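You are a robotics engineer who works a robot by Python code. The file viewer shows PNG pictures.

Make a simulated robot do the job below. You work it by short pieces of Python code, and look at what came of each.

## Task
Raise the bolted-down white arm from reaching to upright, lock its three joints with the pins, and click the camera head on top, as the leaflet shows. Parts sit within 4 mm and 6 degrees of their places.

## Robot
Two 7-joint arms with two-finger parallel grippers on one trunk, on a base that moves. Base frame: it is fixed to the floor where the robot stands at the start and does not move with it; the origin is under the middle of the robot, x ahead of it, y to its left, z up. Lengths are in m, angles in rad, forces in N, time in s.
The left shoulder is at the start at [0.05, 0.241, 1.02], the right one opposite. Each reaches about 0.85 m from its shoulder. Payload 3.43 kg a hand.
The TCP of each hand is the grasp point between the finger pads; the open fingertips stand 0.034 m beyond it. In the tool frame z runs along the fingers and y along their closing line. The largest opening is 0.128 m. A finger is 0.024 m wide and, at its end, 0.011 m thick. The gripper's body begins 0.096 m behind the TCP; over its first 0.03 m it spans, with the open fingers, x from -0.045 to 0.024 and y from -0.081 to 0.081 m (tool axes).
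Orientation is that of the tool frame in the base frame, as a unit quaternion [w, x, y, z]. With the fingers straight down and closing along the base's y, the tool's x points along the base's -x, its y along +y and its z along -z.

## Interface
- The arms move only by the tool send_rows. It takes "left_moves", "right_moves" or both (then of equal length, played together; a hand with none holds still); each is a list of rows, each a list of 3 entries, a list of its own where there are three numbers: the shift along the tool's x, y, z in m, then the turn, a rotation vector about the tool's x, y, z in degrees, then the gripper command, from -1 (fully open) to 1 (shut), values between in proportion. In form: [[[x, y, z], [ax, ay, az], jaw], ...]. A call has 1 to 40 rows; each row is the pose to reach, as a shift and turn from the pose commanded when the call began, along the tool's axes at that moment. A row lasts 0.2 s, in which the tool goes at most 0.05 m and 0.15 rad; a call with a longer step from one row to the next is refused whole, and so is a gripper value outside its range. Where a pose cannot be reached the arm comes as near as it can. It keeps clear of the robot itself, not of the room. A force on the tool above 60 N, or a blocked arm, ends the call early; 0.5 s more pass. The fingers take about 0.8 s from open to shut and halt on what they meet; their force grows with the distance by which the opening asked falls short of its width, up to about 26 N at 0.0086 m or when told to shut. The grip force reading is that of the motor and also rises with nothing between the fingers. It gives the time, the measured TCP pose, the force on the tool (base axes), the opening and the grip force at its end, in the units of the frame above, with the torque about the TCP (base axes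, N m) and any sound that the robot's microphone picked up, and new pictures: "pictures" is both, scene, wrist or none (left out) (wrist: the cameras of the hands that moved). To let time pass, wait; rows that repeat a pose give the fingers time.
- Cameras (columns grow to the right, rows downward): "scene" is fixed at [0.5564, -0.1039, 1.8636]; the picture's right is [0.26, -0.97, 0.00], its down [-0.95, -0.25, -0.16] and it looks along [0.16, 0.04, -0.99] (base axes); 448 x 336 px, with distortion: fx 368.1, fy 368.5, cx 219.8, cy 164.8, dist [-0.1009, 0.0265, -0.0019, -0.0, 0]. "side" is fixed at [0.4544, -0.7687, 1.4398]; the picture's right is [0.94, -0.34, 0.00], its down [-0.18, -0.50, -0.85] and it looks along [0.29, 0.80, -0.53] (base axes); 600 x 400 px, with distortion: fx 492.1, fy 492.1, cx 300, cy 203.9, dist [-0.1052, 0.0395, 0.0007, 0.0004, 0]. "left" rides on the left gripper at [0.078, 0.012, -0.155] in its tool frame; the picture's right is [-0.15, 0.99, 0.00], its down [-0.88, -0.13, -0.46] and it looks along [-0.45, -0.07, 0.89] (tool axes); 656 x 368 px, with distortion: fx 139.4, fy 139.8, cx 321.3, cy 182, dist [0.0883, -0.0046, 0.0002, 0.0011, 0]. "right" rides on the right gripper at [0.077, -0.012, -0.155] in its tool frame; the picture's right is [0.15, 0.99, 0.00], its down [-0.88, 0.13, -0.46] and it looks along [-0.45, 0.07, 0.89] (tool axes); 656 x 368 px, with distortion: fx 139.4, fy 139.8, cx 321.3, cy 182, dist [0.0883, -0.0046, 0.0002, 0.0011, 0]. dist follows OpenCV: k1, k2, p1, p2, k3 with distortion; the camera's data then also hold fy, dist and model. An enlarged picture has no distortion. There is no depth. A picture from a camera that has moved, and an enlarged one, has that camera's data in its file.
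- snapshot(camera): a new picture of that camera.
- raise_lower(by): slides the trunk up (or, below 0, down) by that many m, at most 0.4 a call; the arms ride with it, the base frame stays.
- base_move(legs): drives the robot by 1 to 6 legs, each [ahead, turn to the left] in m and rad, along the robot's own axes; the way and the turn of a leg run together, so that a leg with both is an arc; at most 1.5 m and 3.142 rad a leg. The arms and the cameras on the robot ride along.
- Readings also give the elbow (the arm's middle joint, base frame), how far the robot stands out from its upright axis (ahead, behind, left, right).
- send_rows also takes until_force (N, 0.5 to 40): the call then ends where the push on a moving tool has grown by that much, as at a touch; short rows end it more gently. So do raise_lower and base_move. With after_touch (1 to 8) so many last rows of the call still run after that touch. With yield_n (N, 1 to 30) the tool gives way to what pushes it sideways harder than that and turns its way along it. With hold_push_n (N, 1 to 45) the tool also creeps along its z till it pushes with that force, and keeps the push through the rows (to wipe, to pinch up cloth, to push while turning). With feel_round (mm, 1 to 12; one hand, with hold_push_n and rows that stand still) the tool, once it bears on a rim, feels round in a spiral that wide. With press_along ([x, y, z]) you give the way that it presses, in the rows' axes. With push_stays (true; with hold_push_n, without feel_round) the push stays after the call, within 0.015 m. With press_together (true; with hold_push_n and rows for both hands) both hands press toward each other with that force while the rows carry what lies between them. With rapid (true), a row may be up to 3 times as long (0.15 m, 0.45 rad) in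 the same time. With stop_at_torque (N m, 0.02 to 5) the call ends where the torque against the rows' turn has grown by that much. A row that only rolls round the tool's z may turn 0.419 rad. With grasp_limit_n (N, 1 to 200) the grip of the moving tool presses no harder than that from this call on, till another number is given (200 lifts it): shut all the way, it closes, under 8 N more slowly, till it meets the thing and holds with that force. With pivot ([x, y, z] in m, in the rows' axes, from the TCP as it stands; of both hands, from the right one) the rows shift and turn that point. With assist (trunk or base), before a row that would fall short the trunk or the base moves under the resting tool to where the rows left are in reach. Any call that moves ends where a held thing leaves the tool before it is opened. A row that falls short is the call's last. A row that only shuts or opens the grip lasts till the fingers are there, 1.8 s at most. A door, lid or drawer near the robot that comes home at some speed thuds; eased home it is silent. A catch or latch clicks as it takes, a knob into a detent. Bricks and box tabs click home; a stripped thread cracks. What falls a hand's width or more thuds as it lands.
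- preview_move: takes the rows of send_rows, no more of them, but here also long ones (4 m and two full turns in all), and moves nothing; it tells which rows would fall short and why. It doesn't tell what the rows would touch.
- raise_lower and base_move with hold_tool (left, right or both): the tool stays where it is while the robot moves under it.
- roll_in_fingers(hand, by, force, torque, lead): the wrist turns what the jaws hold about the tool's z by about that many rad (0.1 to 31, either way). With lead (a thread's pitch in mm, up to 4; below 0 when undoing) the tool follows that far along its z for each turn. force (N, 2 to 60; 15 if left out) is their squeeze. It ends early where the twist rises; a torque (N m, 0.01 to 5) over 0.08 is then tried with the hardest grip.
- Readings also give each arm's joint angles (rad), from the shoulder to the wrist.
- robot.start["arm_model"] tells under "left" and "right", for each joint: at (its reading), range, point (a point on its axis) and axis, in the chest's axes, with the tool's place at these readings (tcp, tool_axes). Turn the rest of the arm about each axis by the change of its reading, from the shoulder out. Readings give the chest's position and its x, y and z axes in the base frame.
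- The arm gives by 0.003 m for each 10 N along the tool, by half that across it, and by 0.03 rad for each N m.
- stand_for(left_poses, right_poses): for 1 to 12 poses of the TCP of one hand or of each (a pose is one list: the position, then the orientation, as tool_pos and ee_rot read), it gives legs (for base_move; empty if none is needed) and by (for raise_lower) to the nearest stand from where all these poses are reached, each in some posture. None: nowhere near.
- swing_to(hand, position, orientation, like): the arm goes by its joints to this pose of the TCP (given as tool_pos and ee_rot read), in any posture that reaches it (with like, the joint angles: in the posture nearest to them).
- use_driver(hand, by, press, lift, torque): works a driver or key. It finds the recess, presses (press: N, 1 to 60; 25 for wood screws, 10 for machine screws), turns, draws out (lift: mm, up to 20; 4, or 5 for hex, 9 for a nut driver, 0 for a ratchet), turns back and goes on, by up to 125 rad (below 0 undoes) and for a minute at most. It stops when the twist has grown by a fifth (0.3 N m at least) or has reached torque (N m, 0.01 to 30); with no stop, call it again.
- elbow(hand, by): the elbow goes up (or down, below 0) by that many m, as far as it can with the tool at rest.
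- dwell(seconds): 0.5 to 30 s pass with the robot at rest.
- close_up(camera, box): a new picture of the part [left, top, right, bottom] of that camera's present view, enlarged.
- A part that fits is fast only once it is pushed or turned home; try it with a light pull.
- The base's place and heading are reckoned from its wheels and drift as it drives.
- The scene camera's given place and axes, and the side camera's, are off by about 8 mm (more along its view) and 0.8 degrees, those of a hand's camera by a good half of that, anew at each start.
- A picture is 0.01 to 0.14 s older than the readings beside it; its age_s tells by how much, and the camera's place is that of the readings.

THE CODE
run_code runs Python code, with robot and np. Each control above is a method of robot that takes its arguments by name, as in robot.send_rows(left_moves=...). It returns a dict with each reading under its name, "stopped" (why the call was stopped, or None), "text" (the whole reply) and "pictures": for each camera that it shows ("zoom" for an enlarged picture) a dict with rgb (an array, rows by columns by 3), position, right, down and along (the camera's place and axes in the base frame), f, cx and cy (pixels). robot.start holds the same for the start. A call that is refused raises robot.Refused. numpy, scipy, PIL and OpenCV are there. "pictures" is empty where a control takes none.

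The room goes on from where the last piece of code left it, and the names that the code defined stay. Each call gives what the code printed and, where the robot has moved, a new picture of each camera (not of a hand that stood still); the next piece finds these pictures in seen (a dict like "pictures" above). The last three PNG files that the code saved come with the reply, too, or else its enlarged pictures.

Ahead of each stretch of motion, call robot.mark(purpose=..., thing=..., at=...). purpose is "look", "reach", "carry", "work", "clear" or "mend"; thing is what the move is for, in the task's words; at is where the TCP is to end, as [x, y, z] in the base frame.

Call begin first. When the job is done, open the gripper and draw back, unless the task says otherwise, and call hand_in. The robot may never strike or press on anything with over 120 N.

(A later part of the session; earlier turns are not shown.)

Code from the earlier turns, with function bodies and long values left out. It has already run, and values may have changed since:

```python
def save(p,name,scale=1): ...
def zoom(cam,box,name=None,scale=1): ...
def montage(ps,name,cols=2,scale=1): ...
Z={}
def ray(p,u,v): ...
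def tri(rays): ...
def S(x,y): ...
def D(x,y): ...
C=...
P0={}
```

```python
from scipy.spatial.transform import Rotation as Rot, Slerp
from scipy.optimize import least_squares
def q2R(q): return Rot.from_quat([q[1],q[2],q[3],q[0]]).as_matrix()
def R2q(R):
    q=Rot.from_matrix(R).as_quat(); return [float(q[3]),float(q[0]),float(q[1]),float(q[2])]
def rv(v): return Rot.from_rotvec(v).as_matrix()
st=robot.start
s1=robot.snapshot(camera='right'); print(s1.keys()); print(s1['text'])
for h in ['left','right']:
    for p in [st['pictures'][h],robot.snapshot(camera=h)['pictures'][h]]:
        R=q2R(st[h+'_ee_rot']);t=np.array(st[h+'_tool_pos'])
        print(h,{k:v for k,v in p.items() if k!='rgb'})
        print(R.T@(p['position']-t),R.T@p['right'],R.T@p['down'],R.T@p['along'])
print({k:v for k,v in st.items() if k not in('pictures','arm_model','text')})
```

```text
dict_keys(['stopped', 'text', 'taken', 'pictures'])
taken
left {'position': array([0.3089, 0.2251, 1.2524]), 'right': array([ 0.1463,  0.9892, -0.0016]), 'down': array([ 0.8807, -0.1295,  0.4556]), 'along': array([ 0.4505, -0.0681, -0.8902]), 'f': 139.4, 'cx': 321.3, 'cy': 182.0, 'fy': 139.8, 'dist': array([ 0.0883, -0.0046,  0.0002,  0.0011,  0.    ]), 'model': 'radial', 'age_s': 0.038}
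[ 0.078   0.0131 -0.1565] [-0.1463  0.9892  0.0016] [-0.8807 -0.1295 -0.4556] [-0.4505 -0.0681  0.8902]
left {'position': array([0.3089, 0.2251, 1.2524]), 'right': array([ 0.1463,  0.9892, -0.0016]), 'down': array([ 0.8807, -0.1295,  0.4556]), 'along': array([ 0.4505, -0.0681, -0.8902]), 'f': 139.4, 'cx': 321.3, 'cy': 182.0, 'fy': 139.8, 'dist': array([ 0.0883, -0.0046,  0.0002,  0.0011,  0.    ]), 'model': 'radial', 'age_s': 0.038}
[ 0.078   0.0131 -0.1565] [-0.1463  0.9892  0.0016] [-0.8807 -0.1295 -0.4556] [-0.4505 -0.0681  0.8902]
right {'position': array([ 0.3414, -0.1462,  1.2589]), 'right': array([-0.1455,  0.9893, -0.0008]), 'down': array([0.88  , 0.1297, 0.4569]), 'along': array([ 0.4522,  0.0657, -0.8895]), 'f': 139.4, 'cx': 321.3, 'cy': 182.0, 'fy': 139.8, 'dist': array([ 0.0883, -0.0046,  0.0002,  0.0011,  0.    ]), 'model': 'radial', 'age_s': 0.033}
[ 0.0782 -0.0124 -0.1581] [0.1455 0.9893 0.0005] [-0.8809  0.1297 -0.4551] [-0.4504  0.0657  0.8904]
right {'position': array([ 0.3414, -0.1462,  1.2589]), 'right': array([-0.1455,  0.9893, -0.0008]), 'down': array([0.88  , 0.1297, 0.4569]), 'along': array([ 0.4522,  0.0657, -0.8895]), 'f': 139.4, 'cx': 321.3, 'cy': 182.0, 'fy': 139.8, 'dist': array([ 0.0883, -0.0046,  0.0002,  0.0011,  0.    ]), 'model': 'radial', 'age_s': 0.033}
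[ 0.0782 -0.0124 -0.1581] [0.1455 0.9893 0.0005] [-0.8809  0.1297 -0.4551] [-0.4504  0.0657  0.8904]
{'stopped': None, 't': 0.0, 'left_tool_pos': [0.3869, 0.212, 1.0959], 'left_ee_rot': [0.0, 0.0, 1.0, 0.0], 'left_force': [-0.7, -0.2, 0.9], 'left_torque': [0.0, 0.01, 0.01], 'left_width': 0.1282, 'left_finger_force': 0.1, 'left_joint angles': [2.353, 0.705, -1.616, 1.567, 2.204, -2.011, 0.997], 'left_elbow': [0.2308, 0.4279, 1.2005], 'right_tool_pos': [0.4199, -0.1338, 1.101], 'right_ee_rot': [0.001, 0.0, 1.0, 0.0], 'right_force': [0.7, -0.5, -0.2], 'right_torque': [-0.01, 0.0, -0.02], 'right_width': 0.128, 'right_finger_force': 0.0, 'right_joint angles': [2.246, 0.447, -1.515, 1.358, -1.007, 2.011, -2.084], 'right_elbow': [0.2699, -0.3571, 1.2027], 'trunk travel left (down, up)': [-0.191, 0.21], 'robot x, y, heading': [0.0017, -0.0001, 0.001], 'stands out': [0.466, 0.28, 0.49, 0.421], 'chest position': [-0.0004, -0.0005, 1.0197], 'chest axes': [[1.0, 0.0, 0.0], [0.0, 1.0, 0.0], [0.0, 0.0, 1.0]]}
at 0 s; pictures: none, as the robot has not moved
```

```python
CAM={'s':0,'d':1,'l':2,'r':3}
def camR(p):
    M=np.array([p['right'],p['down'],p['along']]).T
    U,_,V=np.linalg.svd(M);return U@V
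def corr(p,d):
    R=camR(p);return np.array(p['position'])+R@d[:3], R@rv(d[3:])
def proj(p,d,X):
    o,R=corr(p,d);x=(np.atleast_2d(X)-o)@R
    return np.stack([p['cx']+p['f']*x[:,0]/x[:,2],p['cy']+p['f']*x[:,1]/x[:,2]],1)
def M(k,x,y,sc,ox=0,oy=0): return (k,(x-ox+.5)/sc-.5,(y-oy+.5)/sc-.5)
OBS={k:list(v) for k,v in C.items()}
OBS['scrFL']+= [M('r0',796,674,2),M('l0',371,1335,2,0,746)]
OBS['hA']+=[M('r0',471,647,2)];OBS['hB']+=[M('r0',397,598,2)];OBS['hC']+=[M('r0',442,552,2)];OBS['hD']+=[M('r0',515,603,2)]
def T(r,h): return np.array(r[h+'_tool_pos']),q2R(r[h+'_ee_rot'])
def W(r,h,x): t,R=T(r,h);return t+R@np.array(x)
KN=[(W(st,'right',[.011,-.064,.033]),M('r0',241,155,2),3),(W(st,'right',[-.011,-.064,.033]),M('r0',242,290,2),6),(W(st,'right',[.011,.064,.033]),M('r0',1005,264,2),3),(W(st,'right',[-.011,.064,.033]),M('r0',969,381,2),6),
(W(st,'left',[.011,-.064,.033]),M('l0',301,950,2,0,746),3),(W(st,'left',[-.011,-.064,.033]),M('l0',330,1055,2,0,746),6),(W(st,'left',[.011,.064,.033]),M('l0',961,857,2,0,746),3),(W(st,'left',[-.011,.064,.033]),M('l0',961,965,2,0,746),6),
(W(st,'right',[0,-.072,.034]),M('d_R0',581,1118,1.5,0,594),8),(W(st,'left',[0,-.072,.034]),M('s_L0',1468,262,1.5,900,0),4),(W(st,'right',[-.012,.068,.033]),M('s_R0',184,163,1.5),4),(W(st,'right',[-.012,-.068,.033]),M('s_R0',568,271,1.5),4)]
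for X,o,s in KN: print(o,proj(Z[o[0]],np.zeros(6),X)[0]-o[1:])
names=list(OBS)
rough={'hA','hB','hC','hD','pinA','pinB','pinC','plateT','rackFL','rackBL','rackFR','rackBR'}
def res(x):
    d=x[:24].reshape(4,6);X=dict(zip(names,x[24:].reshape(-1,3)));r=[]
    r+=list((d/np.array([[.006,.006,.01,.009,.009,.009]]*2+[[.003,.003,.004,.005,.005,.005]]*2)).ravel())
    for n in names:
        for o in OBS[n]: r+=list((proj(Z[o[0]],d[CAM[o[0][0]]],X[n])[0]-o[1:])/(2 if n in rough else .6))
    for Xk,o,s in KN: r+=list((proj(Z[o[0]],d[CAM[o[0][0]]],Xk)[0]-o[1:])/s)
    r+=[(X['scrFL'][2]-X['scrFR'][2])/.0002,(X['scrBR'][2]-X['scrFR'][2])/.0002]
    a=X['scrFR']-X['scrFL'];a[2]=0;a/=np.linalg.norm(a);n_=np.array([-a[1],a[0],0])
    r+=[(X['hub1']-X['hub2'])@n_/.0003,(X['hub1']-X['hub3'])@n_/.0003,(X['m1a']-X['m2a'])@n_/.0003,(X['m1a']-X['m3a'])@n_/.0003]
    return np.array(r)
sol=least_squares(res,np.r_[np.zeros(24),np.array([P0[n] for n in names]).ravel()],x_scale=.001)
DC=sol.x[:24].reshape(4,6);P1=dict(zip(names,sol.x[24:].reshape(-1,3)));print(DC,sol.cost)
a=P1['scrFR']-P1['scrFL'];a[2]=0;a/=np.linalg.norm(a);n_=np.array([-a[1],a[0],0]);print(a,n_,np.degrees(np.arctan2(n_[1],n_[0])))
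O=(P1['scrFL']+P1['scrBR'])/2
for n in names: print(n,P1[n],np.round(1000*np.array([(P1[n]-O)@a,(P1[n]-O)@n_,(P1[n]-O)[2]]),1))
for X,o,s in KN: print(o,proj(Z[o[0]],DC[CAM[o[0][0]]],X)[0]-o[1:])
```

```text
('r0', 120.25, 77.25) [13.2183 14.9696]
('r0', 120.75, 144.75) [12.307   7.1702]
('r0', 502.25, 131.75) [-0.7139 11.9637]
('r0', 484.25, 190.25) [-0.0478  8.4612]
('l0', 150.25, 101.75) [  2.6902 -12.0755]
('l0', 164.75, 154.25) [  3.3341 -16.967 ]
('l0', 480.25, 55.25) [ -8.0061 -10.242 ]
('l0', 480.25, 109.25) [ -7.6325 -12.4567]
('d_R0', 387.1666666666667, 349.1666666666667) [-21.1999   9.1076]
('s_L0', 378.5, 174.5) [ 23.9998 -23.2264]
('s_R0', 122.5, 108.5) [ 28.1493 -19.3549]
('s_R0', 378.5, 180.5) [ 18.6076 -23.0304]
[[ 0.0029 -0.0049  0.0049  0.0062  0.0098 -0.0031]
 [-0.0035 -0.001  -0.0019 -0.0045 -0.0012 -0.0016]
 [-0.001  -0.0046  0.0049  0.0007  0.0009 -0.0006]
 [ 0.0016  0.0031  0.0054 -0.0009  0.0018  0.0002]] 16.307014462341424
[ 0.1495 -0.9888  0.    ] [0.9888 0.1495 0.    ] 8.596462075093477
scrFL [0.7322 0.0006 0.7906] [-78.2 -73.3   0. ]
scrFR [ 0.7556 -0.154   0.7905] [ 78.1 -73.3  -0. ]
scrBR [ 0.9006 -0.1322  0.7905] [78.2 73.3 -0. ]
hub1 [ 0.7955 -0.0692  0.8689] [  0.2 -21.2  78.3]
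hub2 [ 0.8088 -0.1573  0.9491] [ 89.3 -21.2 158.5]
hole2 [ 0.808  -0.1436  0.9372] [ 75.7 -20.  146.6]
hub3 [ 0.8246 -0.2614  0.9487] [194.6 -21.1 158.1]
hole3 [ 0.8228 -0.2436  0.9489] [176.8 -20.3 158.3]
m1a [ 0.7963 -0.0685  0.8893] [ -0.3 -20.3  98.7]
m1b [ 0.8068 -0.0922  0.8907] [ 24.7 -13.4 100.1]
m2a [ 0.812  -0.1724  0.9626] [104.7 -20.3 172. ]
m2b [ 0.8214 -0.1889  0.9482] [122.5 -13.5 157.6]
m3a [ 0.8285 -0.2819  0.9486] [215.5 -20.4 158. ]
rackscr [0.8142 0.0816 0.7873] [-146.    19.8   -3.3]
rackFL [0.7799 0.2127 0.8409] [-280.8    5.5   50.4]
rackBL [0.8086 0.2171 0.8421] [-280.9   34.5   51.6]
rackFR [0.7977 0.0914 0.8418] [-158.2    4.9   51.2]
rackBR [0.8273 0.0965 0.8413] [-158.9   35.    50.8]
s2a [ 0.8028 -0.1185  0.93  ] [ 50.1 -21.4 139.4]
s2b [ 0.8052 -0.1343  0.912 ] [ 66.1 -21.4 121.4]
s3a [ 0.8182 -0.2197  0.9608] [152.5 -21.2 170.2]
s3b [ 0.8182 -0.2198  0.9367] [152.5 -21.3 146.1]
pinA [0.7631 0.1909 0.8264] [-261.8  -14.4   35.9]
pinB [0.7691 0.1491 0.827 ] [-219.5  -14.7   36.4]
pinC [0.7754 0.1075 0.8268] [-177.5  -14.6   36.2]
hA [ 0.7175 -0.1651  0.8157] [  83.4 -112.7   25.1]
hB [ 0.6945 -0.2021  0.8148] [ 116.5 -140.9   24.2]
hC [ 0.6649 -0.1831  0.8146] [  93.4 -167.4   24. ]
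hD [ 0.6889 -0.1466  0.8157] [  60.8 -138.2   25.1]
plateT [ 0.8702 -0.3098  0.9454] [249.3  16.7 154.9]
('r0', 120.25, 77.25) [1.9877 1.9217]
('r0', 120.75, 144.75) [ 1.5892 -3.6062]
('r0', 502.25, 131.75) [-1.4878  0.8671]
('r0', 484.25, 190.25) [-1.271  -0.7408]
('l0', 150.25, 101.75) [ 0.8589 -1.1426]
('l0', 164.75, 154.25) [ 1.8862 -5.4098]
('l0', 480.25, 55.25) [-1.7379  0.2886]
('l0', 480.25, 109.25) [-1.7092 -1.1867]
('d_R0', 387.1666666666667, 349.1666666666667) [ 0.8536 -1.4187]
('s_L0', 378.5, 174.5) [-4.2961 -0.814 ]
('s_R0', 122.5, 108.5) [5.9647 2.4709]
('s_R0', 378.5, 180.5) [-1.6407 -0.4449]
at 0 s; pictures: none, as the robot has not moved
```

```python
U=a.copy();N=n_.copy();ZZ=np.array([0,0,1.])
def Wd(u,n,h): return O+(U*u+N*n+ZZ*h)/1000
def Lc(X): X=np.array(X)-O; return np.round(1000*np.array([X@U,X@N,X[2]]),1)
def cray(o):
    p=Z[o[0]];c,R=corr(p,DC[CAM[o[0][0]]]);d=R@np.array([(o[1]-p['cx'])/p['f'],(o[2]-p['cy'])/p['f'],1]);return c,d/np.linalg.norm(d)
def onplane(o,ax,val):
    c,d=cray(o);A=[U,N,ZZ][ax];t=((O+A*val/1000)-c)@A/(d@A);return Lc(c+t*d)
Z['d_t3']=zoom('side',[385,245,485,311]);Z['s_t3']=zoom('scene',[270,108,345,164])
Z['s_all']=zoom('scene',[0,0,448,336]);Z['d_all']=zoom('side',[0,0,600,400])
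save(Z['d_t3'],'a.png',2.5);save(Z['s_t3'],'b.png',3)
montage([Z['s_all'],Z['d_all']],'c.png',1,2)
```

```text
at 0 s; pictures: a.png, b.png, c.png
```

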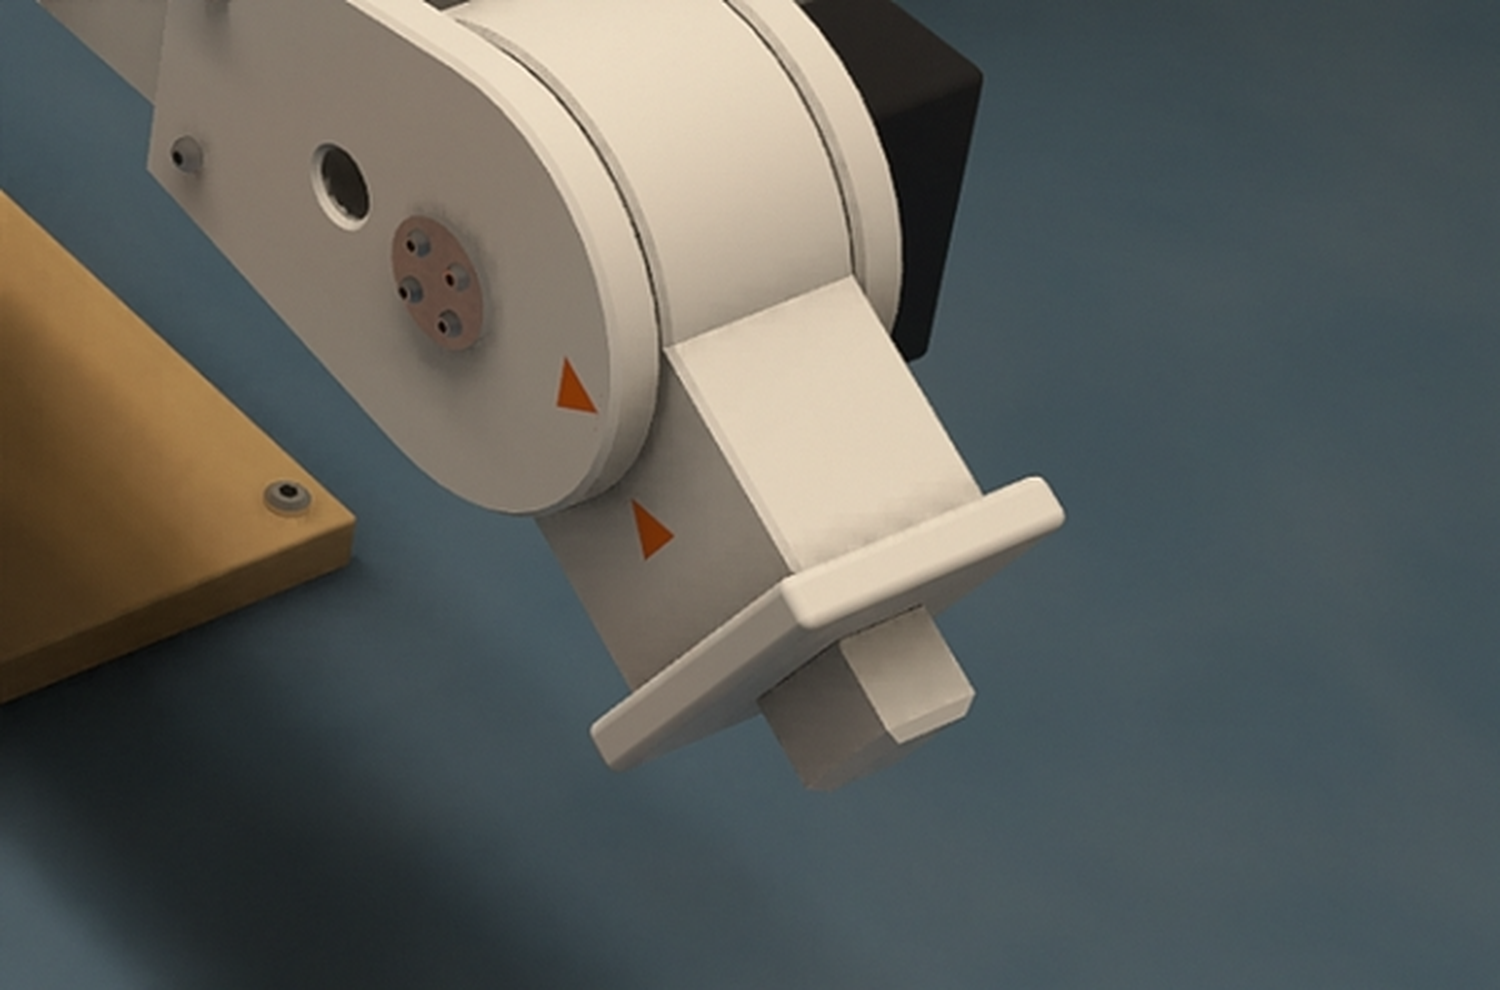

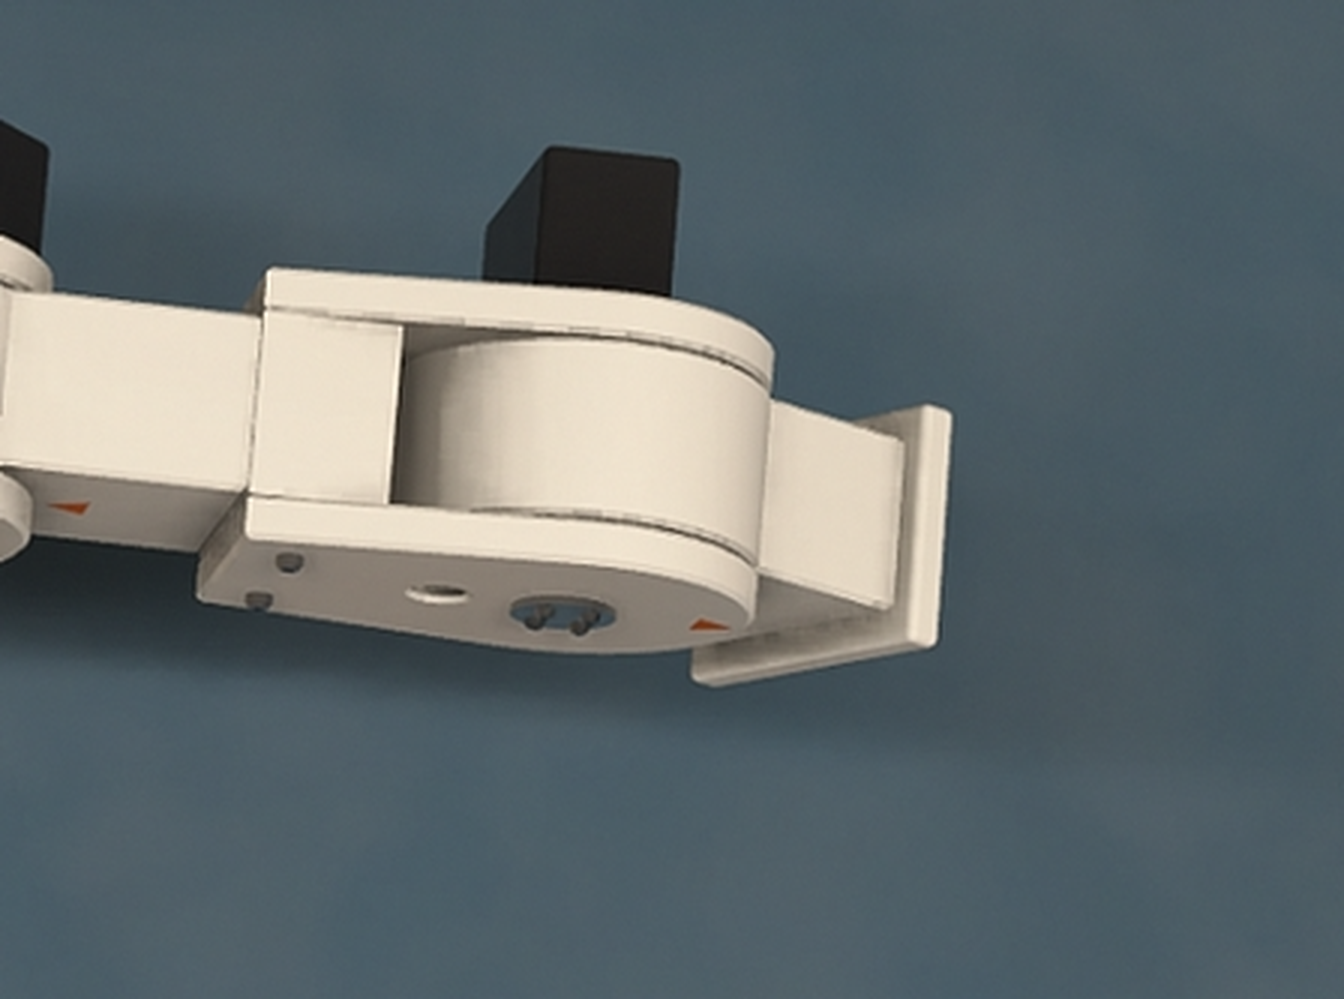

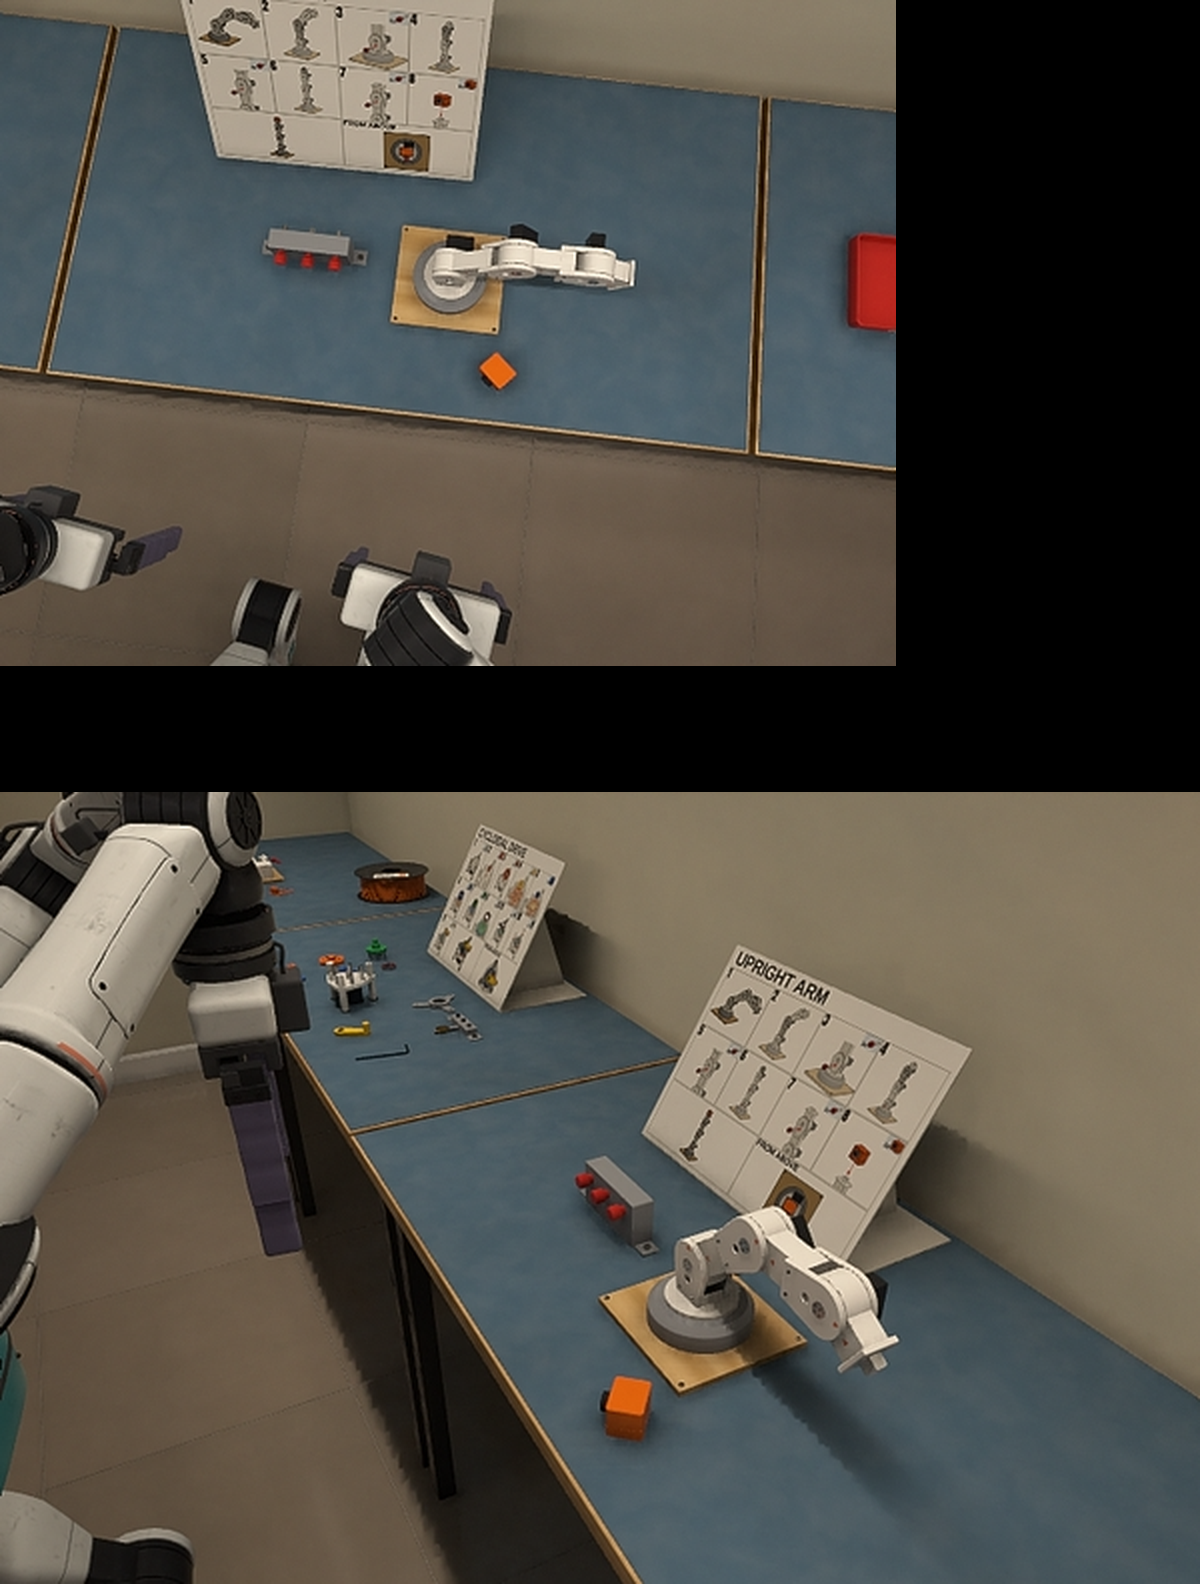

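```python
def t2(*obs): x,e=tri([cray(o) for o in obs]);return Lc(x),round(e[0]*2000,1)
d3=lambda x,y:M('d_t3',x,y,2.5); s3=lambda x,y:M('s_t3',x,y,3)
print('plate',t2(d3(804,630),s3(937,648)),t2(d3(1068,518),s3(953,411)),t2(d3(778,581),s3(908,640)),t2(d3(1040,473),s3(923,403)),t2(d3(589,729),s3(690,680)),t2(d3(613,773),s3(716,688)))
print('box',t2(d3(668,348),s3(757,568)),t2(d3(851,275),s3(773,399)))
print('mark3b',onplane(d3(651,533),1,-13.4))
print('stud',[onplane(d3(*p),1,-6) for p in [(840,638),(758,697),(891,730),(806,785),(899,743)]],[onplane(d3(*p),1,6) for p in [(922,604),(975,692),(968,713)]])
sa=lambda x,y:M('s_all',x,y,2); da=lambda x,y:M('d_all',x,y,2,0,792)
print('table',t2(sa(47,372),da(355,1134)),t2(sa(218,156),da(642,1133)))
for p in [(47,372),(748,453),(763,97),(218,156),(473,180),(848,325)]: print(p,onplane(sa(*p),2,-8))
print('leaflet top',onplane(da(971,1049),0,22))
print('pins')
for p in [(270,855),(438,874),(607,893),(254,870),(286,872),(202,1075),(277,1080),(222,1028),(270,1030),(243,1040),(246,1018),(236,1098)]: print(p,onplane(S(*p),2,36.2))
print('head bottom',onplane(D(1380,1071),2,-8),onplane(D(1220,1047),2,-8))
AM=st['arm_model']
def fk(h,q):
    m=AM[h];R=np.eye(3);t=np.zeros(3);pts=[];axs=[]
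    for i in range(7):
        p=np.array(m['point'][i]);ax=np.array(m['axis'][i]);ax=ax/np.linalg.norm(ax)
        pts.append(R@p+t);axs.append(R@ax)
        Ri=rv(ax*(q[i]-m['at'][i]));t=t+R@(p-Ri@p);R=R@Ri
    return R@np.array(m['tcp'])+t,R@np.array(m['tool_axes']).T,np.array(pts),np.array(axs)
for h in ['left','right']:
    print(fk(h,st[h+'_joint angles'])[:2]); print(fk(h,np.zeros(7)))
```

```text
plate (array([250.6, -18.6, 151.6]), np.float64(0.3)) (array([250.6,  17.3, 151.9]), np.float64(0.1)) (array([245.7, -18.4, 154.3]), np.float64(0.0)) (array([245.6,  17.5, 154.1]), np.float64(0.1)) (array([223.6, -18.1, 115.6]), np.float64(0.4)) (array([228.2, -18.3, 113.1]), np.float64(0.4))
box (array([220.5, -13. , 164.7]), np.float64(0.1)) (array([220.8,  12. , 165.2]), np.float64(0.5))
mark3b [223.1 -13.4 141.2]
stud [array([244.4,  -6. , 140.1]), array([235.2,  -6. , 124.4]), array([253.4,  -6. , 134.5]), array([243.9,  -6. , 119. ]), array([254.7,  -6. , 133.8])] [array([243.8,   6. , 139.4]), array([253. ,   6. , 134.3]), array([252.7,   6. , 131.1])]
table (array([-606.1, -215.9,   -6.8]), np.float64(3.9)) (array([-400.8,  162.2,   -3.4]), np.float64(1.1))
(47, 372) [-607.4 -217.8   -8. ]
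(748, 453) [ 487. -220.   -8.]
(763, 97) [490.4 374.6  -8. ]
(218, 156) [-402.4  164.5   -8. ]
(473, 180) [ 19.4 171.6  -8. ]
(848, 325) [638.7  -1.1  -8. ]
leaflet top [ 22.  309.5 260.7]
pins
(270, 855) [-262.8   47.3   36.2]
(438, 874) [-220.9   47.2   36.2]
(607, 893) [-178.7   47.2   36.2]
(254, 870) [-266.2   43.    36.2]
(286, 872) [-258.2   43.4   36.2]
(202, 1075) [-271.   -10.2   36.2]
(277, 1080) [-252.6   -9.3   36.2]
(222, 1028) [-267.9    2.2   36.2]
(270, 1030) [-256.2    3.    36.2]
(243, 1040) [-262.4   -0.3   36.2]
(246, 1018) [-262.5    5.4   36.2]
(236, 1098) [-261.9  -15.    36.2]
head bottom [ 118.5 -143.    -8. ] [  97.7 -168.2   -8. ]
(array([0.3861, 0.2123, 0.0775]), array([[-1.    , -0.0028,  0.0001],
       [-0.0028,  1.    , -0.0001],
       [-0.0001, -0.0001, -1.    ]]))
(array([ 0.0499,  0.241 , -0.8461]), array([[-1.,  0., -0.],
       [ 0.,  1.,  0.],
       [ 0.,  0., -1.]]), array([[ 0.05  ,  0.1767,  0.    ],
       [ 0.05  ,  0.2411,  0.    ],
       [ 0.05  ,  0.2411, -0.093 ],
       [ 0.07  ,  0.2411, -0.31  ],
       [ 0.0499,  0.2411, -0.4061],
       [ 0.0499,  0.2411, -0.6101],
       [ 0.0499,  0.2411, -0.6651]]), array([[ 0.    , -1.    ,  0.    ],
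       [ 1.    ,  0.    , -0.0001],
       [ 0.    ,  0.    ,  1.    ],
       [-0.0001, -1.    ,  0.0001],
       [ 0.    ,  0.    ,  1.    ],
       [-0.0001, -1.    ,  0.0001],
       [ 0.    , -0.    ,  1.    ]]))
(array([ 0.4201, -0.1331,  0.0823]), array([[-1.    , -0.0001,  0.0007],
       [-0.0001,  1.    , -0.0013],
       [-0.0007, -0.0013, -1.    ]]))
(array([ 0.05  , -0.2412, -0.846 ]), array([[-1.    ,  0.0002,  0.0001],
       [ 0.0002,  1.    , -0.0001],
       [-0.0001, -0.0001, -1.    ]]), array([[ 0.05  , -0.1768,  0.    ],
       [ 0.05  , -0.2412,  0.    ],
       [ 0.05  , -0.2412, -0.093 ],
       [ 0.0699, -0.2412, -0.31  ],
       [ 0.0499, -0.2412, -0.406 ],
       [ 0.05  , -0.2412, -0.61  ],
       [ 0.05  , -0.2412, -0.665 ]]), array([[ 0.    , -1.    ,  0.    ],
       [-1.    ,  0.    , -0.0001],
       [ 0.0001, -0.    , -1.    ],
       [-0.0001, -1.    ,  0.0001],
       [ 0.0001, -0.    , -1.    ],
       [-0.0002, -1.    ,  0.    ],
       [ 0.0001, -0.0001, -1.    ]]))
at 0 s; pictures: none, as the robot has not moved
```

```python
H1=np.array([0.2,78.3]);L1,L2,L3=120.,105.,49.
def dirv(a): a=np.radians(a);return np.array([np.sin(a),np.cos(a)])
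def chain(a1,a2,a3):
    h2=H1+L1*dirv(a1);h3=h2+L2*dirv(a1+a2);return h2,h3,h3+L3*dirv(a1+a2+a3)
def Rpose(a1,a2,a3,delta=20,back=0,n0=-0.4,tipin=10):
    p=chain(a1,a2,a3)[2];phi=a1+a2+a3-delta;d=dirv(phi)
    z=-(U*d[0]+ZZ*d[1]);e=dirv(phi-90);x=U*e[0]+ZZ*e[1]
    return Wd(p[0],n0,p[1])-z*(34-tipin+back)/1000,np.array([x,np.cross(z,x),z]).T
def Lpose(u,nface,h,th=30,up=False):
    t=np.radians(th);z=N*np.cos(t)-ZZ*np.sin(t);upv=N*np.sin(t)+ZZ*np.cos(t);x=upv if up else -upv
    corner=Wd(u,nface-3.5,h+6)
    return corner-upv*.012-z*.034,np.array([x,np.cross(z,x),z]).T
def ik_all(h,p,R,npsi=48):
    # p,R in the chest frame; analytic family over the elbow swivel
    s=1 if h=='left' else -1
    Sh=np.array([.05,s*.2411,0]);w=p-R[:,2]*.236-Sh;D=np.linalg.norm(w)
    la,lb=np.hypot(.31,.02),np.hypot(.30,.02);c=(D*D-la*la-lb*lb)/(2*la*lb)
    if abs(c)>1: return np.zeros((0,7))
    q4=np.arccos(c)+np.arctan2(.02,.31)+np.arctan2(.02,.30)
    R4=rv([0,-q4,0]);w0=np.array([.02,0,-.31])+R4@np.array([-.02,0,-.30])
    ax=np.cross(w0,w);R0=rv(ax/np.linalg.norm(ax)*np.arccos(w0@w/D/D))
    Rs=Rot.from_rotvec(np.outer(np.linspace(0,2*np.pi,npsi,endpoint=False),w/D))*Rot.from_matrix(R0)
    e=Rs.as_euler('YXZ');Rw=(Rs*Rot.from_matrix(R4)).inv()*Rot.from_matrix(R@np.diag([-1,1,-1.]));f=Rw.as_euler('ZYZ')
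    out=[]
    for ee in (e,np.c_[e[:,0]+np.pi,np.pi-e[:,1],e[:,2]+np.pi]):
        for ff in (f,np.c_[f[:,0]+np.pi,-f[:,1],f[:,2]+np.pi]):
            out.append(np.c_[-ee[:,0],s*ee[:,1],s*ee[:,2],np.full(npsi,q4),s*ff[:,0],-ff[:,1],s*ff[:,2]])
    return (np.vstack(out)+np.pi)%(2*np.pi)-np.pi
def margin(h,Q):
    r=np.array(AM[h]['range']);return np.minimum(Q-r[:,0],r[:,1]-Q).min(1)
def tochest(stand,p,R):
    u,n,yaw,z=stand;b=Wd(u,n,0);b[2]=z;Rb=rv([0,0,np.arctan2(N[1],N[0])+np.radians(yaw)]);return Rb.T@(p-b),Rb.T@R
def best(h,stand,pose):
    Q=ik_all(h,*tochest(stand,*pose))
    if not len(Q): return -1,None
    m=np.minimum(margin(h,Q),Q[:,3]-.35);return m.max(),Q[m.argmax()]
p_,R_=fk('right',st['right_joint angles'])[:2];Q=ik_all('right',p_,R_);print(fk('right',Q[5])[:2])
import itertools,warnings;warnings.simplefilter('ignore')
for delta in (20,30):
  RP=[Rpose(48,42,30,delta,back=35),Rpose(24,42,30,delta),Rpose(0,42,30,delta),Rpose(0,0,30,delta),Rpose(0,0,0,delta,back=25)]
  LP=[Lpose(-262,5,36),Lpose(-178,-45,36),Lpose(0,-70,60),Lpose(0,-20,60),Lpose(0,-70,180),Lpose(0,-70,285),Lpose(0,-20,285)]
  out=[]
  for s_ in itertools.product(range(-150,151,50),(-560,-520,-480,-450),(0,10,20,30),(1.1,1.15,1.2,1.225)):
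    m=min(best('right',s_,p)[0] for p in (RP[0],RP[-1]))
    if m>-.1: out.append((round(min(best('right',s_,p)[0] for p in RP),2),round(min(best('left',s_,p)[0] for p in LP),2),s_))
  out.sort(key=lambda o:-min(o[:2]));print(delta);[print(o) for o in out[:12]]
```

```text
(array([ 0.42  , -0.1332,  0.0823]), array([[-1.    , -0.0001,  0.0007],
       [-0.0001,  1.    , -0.0013],
       [-0.0007, -0.0013, -1.    ]]))
20
(np.float64(0.26), np.float64(0.29), (50, -480, 30, 1.225))
(np.float64(0.2), np.float64(0.29), (50, -480, 30, 1.2))
(np.float64(0.22), np.float64(0.2), (50, -450, 30, 1.2))
(np.float64(0.26), np.float64(0.2), (50, -450, 30, 1.225))
(np.float64(0.19), np.float64(0.31), (50, -520, 20, 1.225))
(np.float64(0.2), np.float64(0.19), (50, -480, 20, 1.2))
(np.float64(0.26), np.float64(0.19), (50, -480, 20, 1.225))
(np.float64(0.19), np.float64(0.32), (100, -520, 30, 1.225))
(np.float64(0.23), np.float64(0.19), (100, -480, 30, 1.225))
(np.float64(0.22), np.float64(0.18), (0, -450, 10, 1.2))
(np.float64(0.21), np.float64(0.18), (0, -450, 20, 1.2))
(np.float64(0.18), np.float64(0.32), (50, -520, 30, 1.225))
30
(np.float64(0.17), np.float64(0.21), (0, -480, 20, 1.225))
(np.float64(0.17), np.float64(0.19), (0, -450, 10, 1.225))
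(np.float64(0.17), np.float64(0.18), (0, -450, 20, 1.2))
(np.float64(0.17), np.float64(0.2), (50, -450, 30, 1.225))
(np.float64(0.2), np.float64(0.16), (0, -450, 20, 1.225))
(np.float64(0.15), np.float64(0.24), (0, -480, 10, 1.225))
(np.float64(0.14), np.float64(0.23), (0, -480, 20, 1.2))
(np.float64(0.15), np.float64(0.14), (0, -480, 30, 1.2))
(np.float64(0.15), np.float64(0.14), (0, -480, 30, 1.225))
(np.float64(0.14), np.float64(0.2), (50, -450, 30, 1.2))
(np.float64(0.13), np.float64(0.16), (-50, -450, 0, 1.2))
(np.float64(0.13), np.float64(0.27), (0, -520, 20, 1.225))
at 0 s; pictures: none, as the robot has not moved
```

```python
def interp(a,b,n):
    r=Rot.from_matrix(a[1].T@b[1]).as_rotvec()
    return [(a[0]+(b[0]-a[0])*s,a[1]@rv(r*s)) for s in np.arange(1,n+1)/n]
def dp(h,stand,poses,q0,step=.45):
    prev=np.array([q0]);val=np.array([9.]);hist=[]
    for k,p in enumerate(poses):
        Q=ik_all(h,*tochest(stand,*p),npsi=72)
        if not len(Q): return ('noik',k),None
        m=np.minimum(margin(h,Q),Q[:,3]-.3);ok=m>-.02;Q=Q[ok];m=m[ok]
        if not len(Q): return ('lim',k),None
        if k<3: m=m+.3
        d=np.abs(Q[:,None]-prev[None]).max(2);v=np.where(d<step,val[None]-d*1e-3,-9)
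        j=v.argmax(1);val=np.minimum(v.max(1),m)+1e-3*m;prev=Q;hist.append((Q,j))
        if val.max()<-1: return ('jump',k),None
    i=val.argmax();path=[]
    for Q,j in hist[::-1]: path.append(Q[i]);i=j[i]
    return round(val.max(),2),np.array(path[::-1])
def startpose(h,stand):
    p,R=fk(h,st[h+'_joint angles'])[:2];u,n,yaw,z=stand;b=Wd(u,n,0);b[2]=z;Rb=rv([0,0,np.arctan2(N[1],N[0])+np.radians(yaw)]);return b+Rb@p,Rb@R
def rpath(stand,delta):
    a=Rpose(48,42,30,delta,back=35)
    return interp(startpose('right',stand),a,16)+[Rpose(x,42,30,delta) for x in np.linspace(48,0,9)]+[Rpose(0,x,30,delta) for x in np.linspace(36,0,7)]+[Rpose(0,0,x,delta) for x in np.linspace(24,0,5)]+[Rpose(0,0,0,delta,back=25)]
def lpath(stand,th,up):
    K=[Lpose(*k,th=th,up=up) for k in [(-178,-45,50),(-178,5,36),(-178,-60,36),(0,-70,60),(0,-20,60),(-262,5,36),(-262,-45,36),(0,-70,180),(0,-70,285),(0,-20,285)]]
    P=interp(startpose('left',stand),K[0],20)
    for a,b in zip(K,K[1:]):P+=interp(a,b,5)
    return P
for stand in [(50,-480,30,1.2),(50,-500,20,1.2),(0,-500,20,1.2),(0,-480,10,1.2),(50,-510,20,1.215),(50,-500,25,1.215)]:
    print(stand,[dp('right',stand,rpath(stand,d),st['right_joint angles'])[0] for d in (15,20,25)],[dp('left',stand,lpath(stand,th,up),st['left_joint angles'])[0] for th,up in ((30,False),(35,False),(40,False),(20,True),(30,True))])
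stand=(50,-500,20,1.2)
print(dp('right',stand,rpath(stand,20),st['right_joint angles'])[1][::2].round(2))
print(dp('left',stand,lpath(stand,35,False),st['left_joint angles'])[1][4::5].round(2))
```

```text
(50, -480, 30, 1.2) [np.float64(0.22), np.float64(0.22), np.float64(0.16)] [np.float64(0.17), np.float64(0.21), np.float64(0.25), ('jump', 35), ('jump', 34)]
(50, -500, 20, 1.2) [np.float64(0.22), np.float64(0.19), np.float64(0.11)] [np.float64(0.13), np.float64(0.17), np.float64(0.21), ('jump', 34), ('jump', 33)]
(0, -500, 20, 1.2) [np.float64(0.0), np.float64(0.11), np.float64(0.17)] [np.float64(0.14), np.float64(0.17), np.float64(0.21), ('jump', 32), ('jump', 32)]
(0, -480, 10, 1.2) [np.float64(0.03), np.float64(0.15), np.float64(0.16)] [np.float64(0.0), np.float64(0.03), np.float64(0.07), ('jump', 32), ('jump', 32)]
(50, -510, 20, 1.215) [np.float64(0.15), np.float64(0.2), np.float64(0.14)] [np.float64(0.16), np.float64(0.2), np.float64(0.24), ('jump', 34), ('jump', 33)]
(50, -500, 25, 1.215) [np.float64(0.18), np.float64(0.23), np.float64(0.16)] [np.float64(0.18), np.float64(0.22), np.float64(0.26), ('jump', 34), ('jump', 34)]
[[ 2.45  0.53 -1.92  1.43 -0.74  1.78 -2.18]
 [ 2.44  0.72 -2.09  1.54 -0.6   1.63 -2.16]
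 [ 2.24  0.98 -1.99  1.61 -0.61  1.58 -2.08]
 [ 2.    1.18 -1.89  1.61 -0.57  1.54 -2.08]
 [ 1.71  1.33 -1.78  1.56 -0.46  1.5  -2.15]
 [ 1.4   1.39 -1.71  1.45 -0.26  1.49 -2.28]
 [ 0.96  1.37 -1.49  1.28 -0.04  1.55 -2.37]
 [ 0.28  1.21 -0.81  1.07 -0.03  1.65 -2.27]
 [ 0.14  1.12 -0.66  1.09 -0.01  1.57 -2.2 ]
 [-0.11  1.36 -0.37  1.45 -0.06  1.29 -2.07]
 [-0.09  1.68 -0.41  1.7   0.04  1.06 -2.02]
 [ 0.22  1.67 -0.4   1.87 -0.38  0.93 -1.48]
 [ 0.9   1.41 -0.7   1.94 -0.96  1.13 -0.81]
 [ 1.62  1.27 -1.28  1.91 -1.08  1.28 -0.55]
 [ 2.1   1.04 -1.75  1.82 -1.04  1.33 -0.43]
 [ 2.25  0.76 -1.91  1.67 -0.98  1.41 -0.37]
 [ 2.31  0.5  -2.02  1.5  -0.92  1.52 -0.37]
 [ 2.33  0.27 -2.13  1.31 -0.85  1.65 -0.41]
 [ 2.33  0.01 -2.31  1.1  -0.74  1.76 -0.51]]
[[ 2.36  0.81 -1.81  1.99  2.   -1.53  1.06]
 [ 1.39  0.78 -1.07  2.28  1.25 -1.74  1.21]
 [ 0.69  0.64 -0.9   2.35  0.47 -1.63  0.93]
 [ 0.42  0.63 -1.08  2.12 -0.09 -1.09  0.98]
 [ 0.5   0.54 -1.09  1.93 -0.04 -1.01  0.95]
 [ 0.35  0.65 -1.09  2.13 -0.15 -1.06  1.  ]
 [ 0.55  0.17 -1.48  2.   -0.32 -1.51  1.19]
 [ 0.62  0.12 -1.42  1.86 -0.23 -1.41  1.17]
 [ 1.25  0.78 -1.94  1.9  -0.03 -0.8   1.65]
 [ 1.24  0.89 -2.    2.06 -0.14 -0.87  1.7 ]
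 [ 1.54  0.02 -1.84  2.2   0.47 -1.68  1.9 ]
 [ 1.87  0.05 -1.64  2.23  0.85 -1.63  1.88]
 [ 1.84  0.06 -1.67  2.07  0.81 -1.51  1.76]]
at 0 s; pictures: none, as the robot has not moved
```

```python
CMD={h:T(st,h) for h in ('left','right')}
def row(ref,pose,jaw):
    t,R=ref;return [[float(v) for v in R.T@(pose[0]-t)],[float(v) for v in np.degrees(Rot.from_matrix(R.T@pose[1]).as_rotvec())],float(jaw)]
def emu(stand,pose):
    p,R=tochest(stand,*pose);return p+np.array(st['chest position']),R
def rollN(pose,u,h,ang):
    c=Wd(u,0,h);Rr=rv(N*np.radians(ang));return c+Rr@(pose[0]-c),Rr@pose[1]
def test(stand,th=35,roll=0,delta=20):
    L=lambda u,n,h,r=0:rollN(Lpose(u,n,h,th=th),u,h,r)
    Rp=lambda *a,**k:Rpose(*a,delta=delta,**k)
    seq=[(L(-178,-40,50),Rp(48,42,30,back=50)),(L(-178,5,36),Rp(48,42,30)),(L(-178,-60,36),Rp(24,42,30)),(L(0,-72,60),Rp(0,42,30)),(L(0,-20,60),Rp(0,42,30)),
     (L(-220,5,36),Rp(0,21,30)),(L(0,-72,180,roll),Rp(0,0,30)),(L(0,-20,180,roll),Rp(0,0,30)),(L(-262,5,36),Rp(0,0,15)),(L(-262,-45,36),Rp(0,0,0)),(L(0,-72,285,roll),Rp(0,0,0)),(L(0,-20,285,roll),Rp(0,0,0)),(L(0,-60,285,roll),Rp(0,0,0,back=30))]
    r=robot.preview_move(left_moves=[row(CMD['left'],emu(stand,s[0]),0) for s in seq],right_moves=[row(CMD['right'],emu(stand,s[1]),0) for s in seq])
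    print(stand,th,roll,r['text']);return r
r=test((50,-500,22,1.21));print(r.keys())
r=test((50,-500,22,1.21),roll=-30)
```

```text
(50, -500, 22, 1.21) 35 0 every row is in reach
dict_keys(['stopped', 'text', 'every row is in reach', 'pictures'])
(50, -500, 22, 1.21) 35 -30 every row is in reach
at 0 s; pictures: scene, side
```

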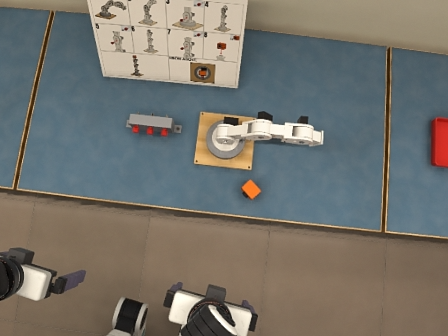

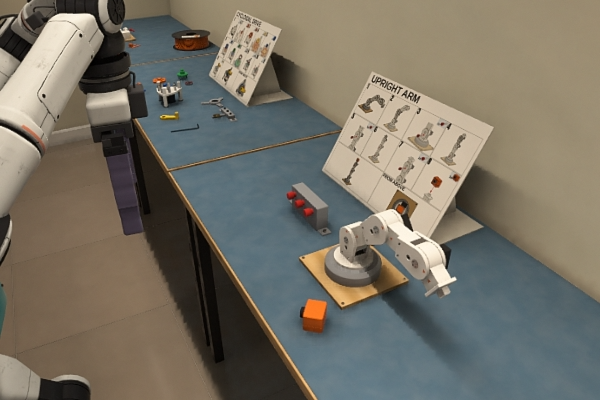

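```python
for s_ in [(0,-500,15,1.2),(0,-480,10,1.2),(30,-510,20,1.2),(50,-530,22,1.2),(50,-470,22,1.2),(80,-500,22,1.2),(-50,-480,0,1.2)]: test(s_)
c,d=cray(da(21,1378))
for y in (-.2,-.1,0,.1): print(c+d*(y-c[1])/d[1])
print(robot.stand_for(right_poses=[list(map(float,p[0]))+R2q(p[1]) for p in [Rpose(48,42,30,back=50),Rpose(0,42,30),Rpose(0,0,0,back=20)]],left_poses=[list(map(float,p[0]))+R2q(p[1]) for p in [Lpose(-262,5,36,35),Lpose(0,-20,60,35),Lpose(0,-72,285,35)]])['text'])
montage([zoom('right',[200,0,560,200]),zoom('left',[60,0,420,200])],'a.png',1,1.5)
```

```text
(0, -500, 15, 1.2) 35 0 every row is in reach
(0, -480, 10, 1.2) 35 0 left hand would fall short: row 7, 11 (row 7: the arm would meet the robot's body; short by 0.013 m and 0.0 rad; another posture of the arm reaches the last pose; with assist the robot looks for a place from which the rows are in reach)
(30, -510, 20, 1.2) 35 0 every row is in reach
(50, -530, 22, 1.2) 35 0 every row is in reach
(50, -470, 22, 1.2) 35 0 left hand would fall short: row 7, 11 (row 7: the arm would meet the robot's body; short by 0.015 m and 0.0 rad; another posture of the arm reaches the last pose; with assist the robot looks for a place from which the rows are in reach)
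(80, -500, 22, 1.2) 35 0 every row is in reach
(-50, -480, 0, 1.2) 35 0 left hand would fall short: row 1, 7, 11 (row 1: joint 4 at its end (1 is at the shoulder); short by 0.152 m and 0.332 rad; another posture of the arm reaches the last pose; with assist the robot looks for a place from which the rows are in reach)
right hand would fall short: row 1, 2 (row 1: joint 6 at its end (1 is at the shoulder); short by 0.065 m and 0.332 rad; another posture of the arm reaches the last pose; with assist the robot looks for a place from which the rows are in reach)
[ 0.2374 -0.2     1.0035]
[ 0.1998 -0.1     0.9265]
[ 0.1623 -0.      0.8494]
[0.1247 0.1    0.7724]
legs: [[0.0, -0.675], [0.4802, 0.0], [0.0, 1.723]]
by: 0.1
at 0 s; pictures: scene, side, a.png
```

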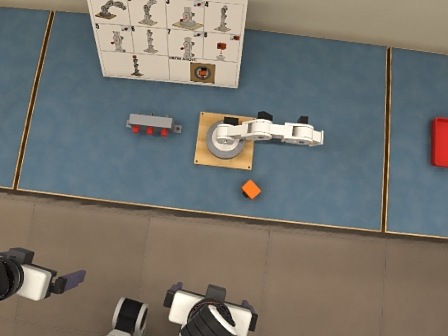

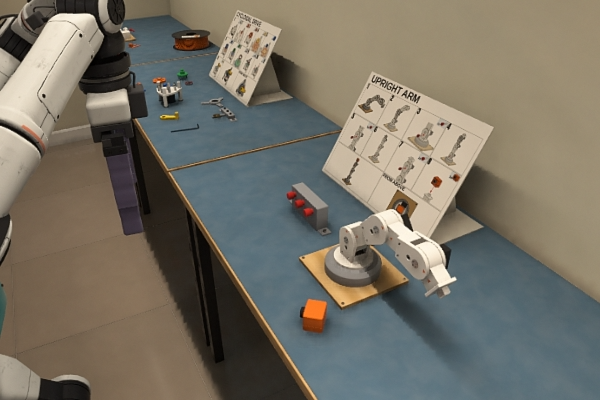

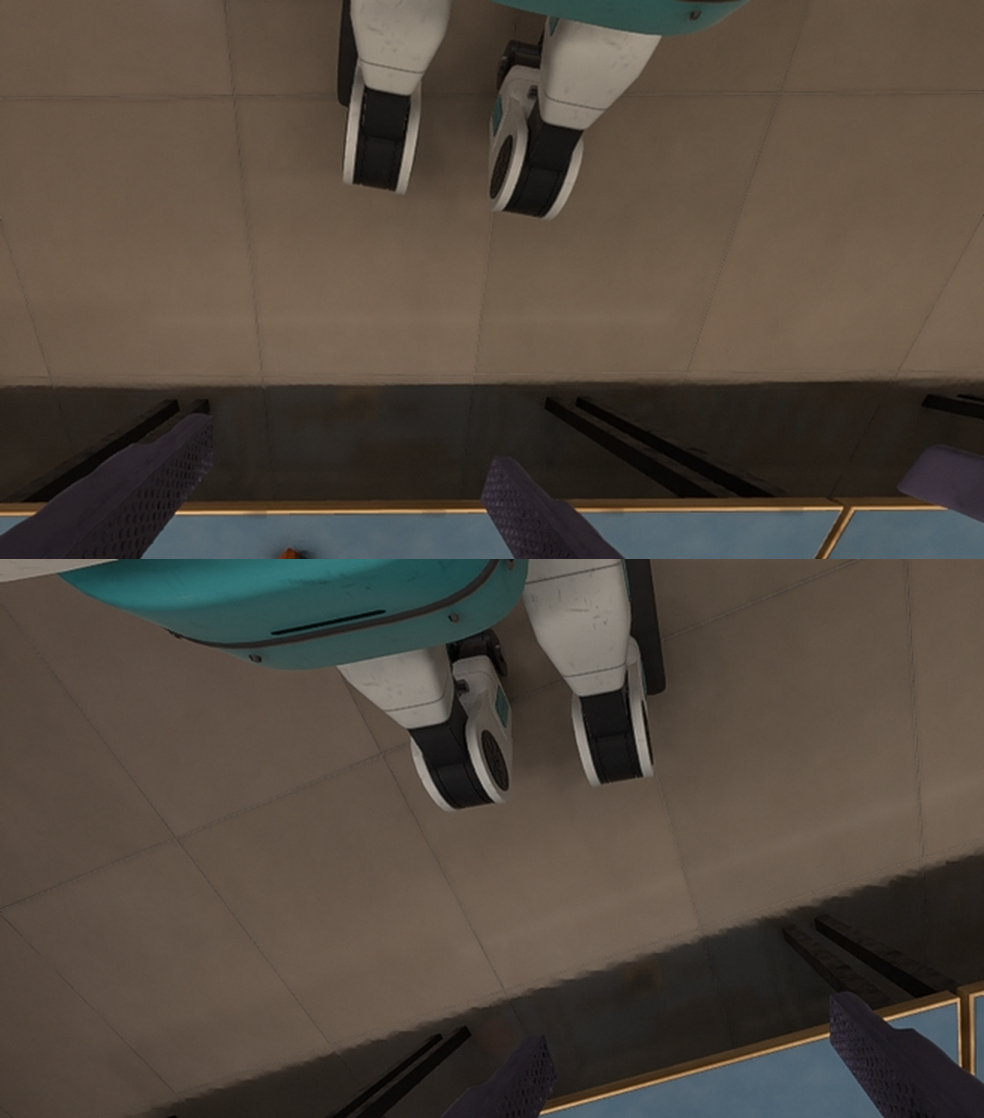

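```python
stand=(40,-515,20,1.205)
b=Wd(stand[0],stand[1],0);hd=np.arctan2(N[1],N[0])+np.radians(stand[2]);a0=np.arctan2(b[1],b[0])
fl=lambda v:[round(float(x),4) for x in v]
robot.mark(purpose='reach',thing='white arm',at=fl(Rpose(48,42,30)[0]))
r=robot.raise_lower(by=0.185);print(r['text'])
r=robot.base_move(legs=[[0,float(a0)],[float(np.hypot(b[0],b[1])),0],[0,float(hd-a0)]]);print(r['text']);print(b,hd)
RD=[r]
```

```text
t: 2.8
left_tool_pos: [0.3855, 0.2119, 1.2814]
left_ee_rot: [0.0, 0.0, 1.0, 0.0]
left_force: [0.3, 0.6, 0.1]
left_torque: [0.02, 0.05, 0.01]
left_width: 0.1282
left_finger_force: 0.1
left_joint angles: [2.351, 0.705, -1.614, 1.569, 2.203, -2.011, 0.997]
left_elbow: [0.2287, 0.431, 1.3758]
right_tool_pos: [0.42, -0.134, 1.286]
right_ee_rot: [0.0, 0.0, 1.0, 0.0]
right_force: [0.2, 0.0, -0.5]
right_torque: [0.01, 0.02, 0.03]
right_width: 0.128
right_finger_force: 0.0
right_joint angles: [2.244, 0.449, -1.515, 1.36, -1.007, 2.009, -2.084]
right_elbow: [0.2758, -0.3573, 1.3847]
trunk travel left (down, up): [-0.376, 0.025]
robot x, y, heading: [0.0017, -0.0001, 0.001]
stands out: [0.467, 0.28, 0.491, 0.422]
chest position: [-0.0006, -0.0002, 1.205]
chest axes: [[1.0, 0.0, -0.0001], [0.0, 1.0, 0.0], [0.0001, 0.0, 1.0]]
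t: 9.4
left_tool_pos: [0.5622, 0.1756, 1.2817]
left_ee_rot: [0.0, -0.237, 0.971, 0.0]
left_force: [0.6, -0.6, -0.6]
left_torque: [0.01, 0.03, -0.02]
left_width: 0.1282
left_finger_force: 0.1
left_joint angles: [2.349, 0.707, -1.613, 1.569, 2.203, -2.011, 0.997]
left_elbow: [0.3212, 0.2934, 1.379]
right_tool_pos: [0.7509, -0.1167, 1.2866]
right_ee_rot: [0.001, -0.237, 0.971, 0.001]
right_force: [0.3, 0.7, 0.2]
right_torque: [-0.02, -0.01, -0.02]
right_width: 0.128
right_finger_force: 0.0
right_joint angles: [2.244, 0.447, -1.513, 1.356, -1.007, 2.011, -2.084]
right_elbow: [0.7243, -0.3793, 1.3854]
trunk travel left (down, up): [-0.376, 0.025]
robot x, y, heading: [0.3171, -0.1907, 0.476]
stands out: [0.466, 0.28, 0.491, 0.421]
chest position: [0.3174, -0.1921, 1.2045]
chest axes: [[0.8876, 0.4606, 0.0], [-0.4606, 0.8876, 0.0002], [0.0001, -0.0002, 1.0]]
[ 0.3132 -0.1823  0.7906] 0.4991024176320711
at 9 s; pictures: scene, right, left, side
```

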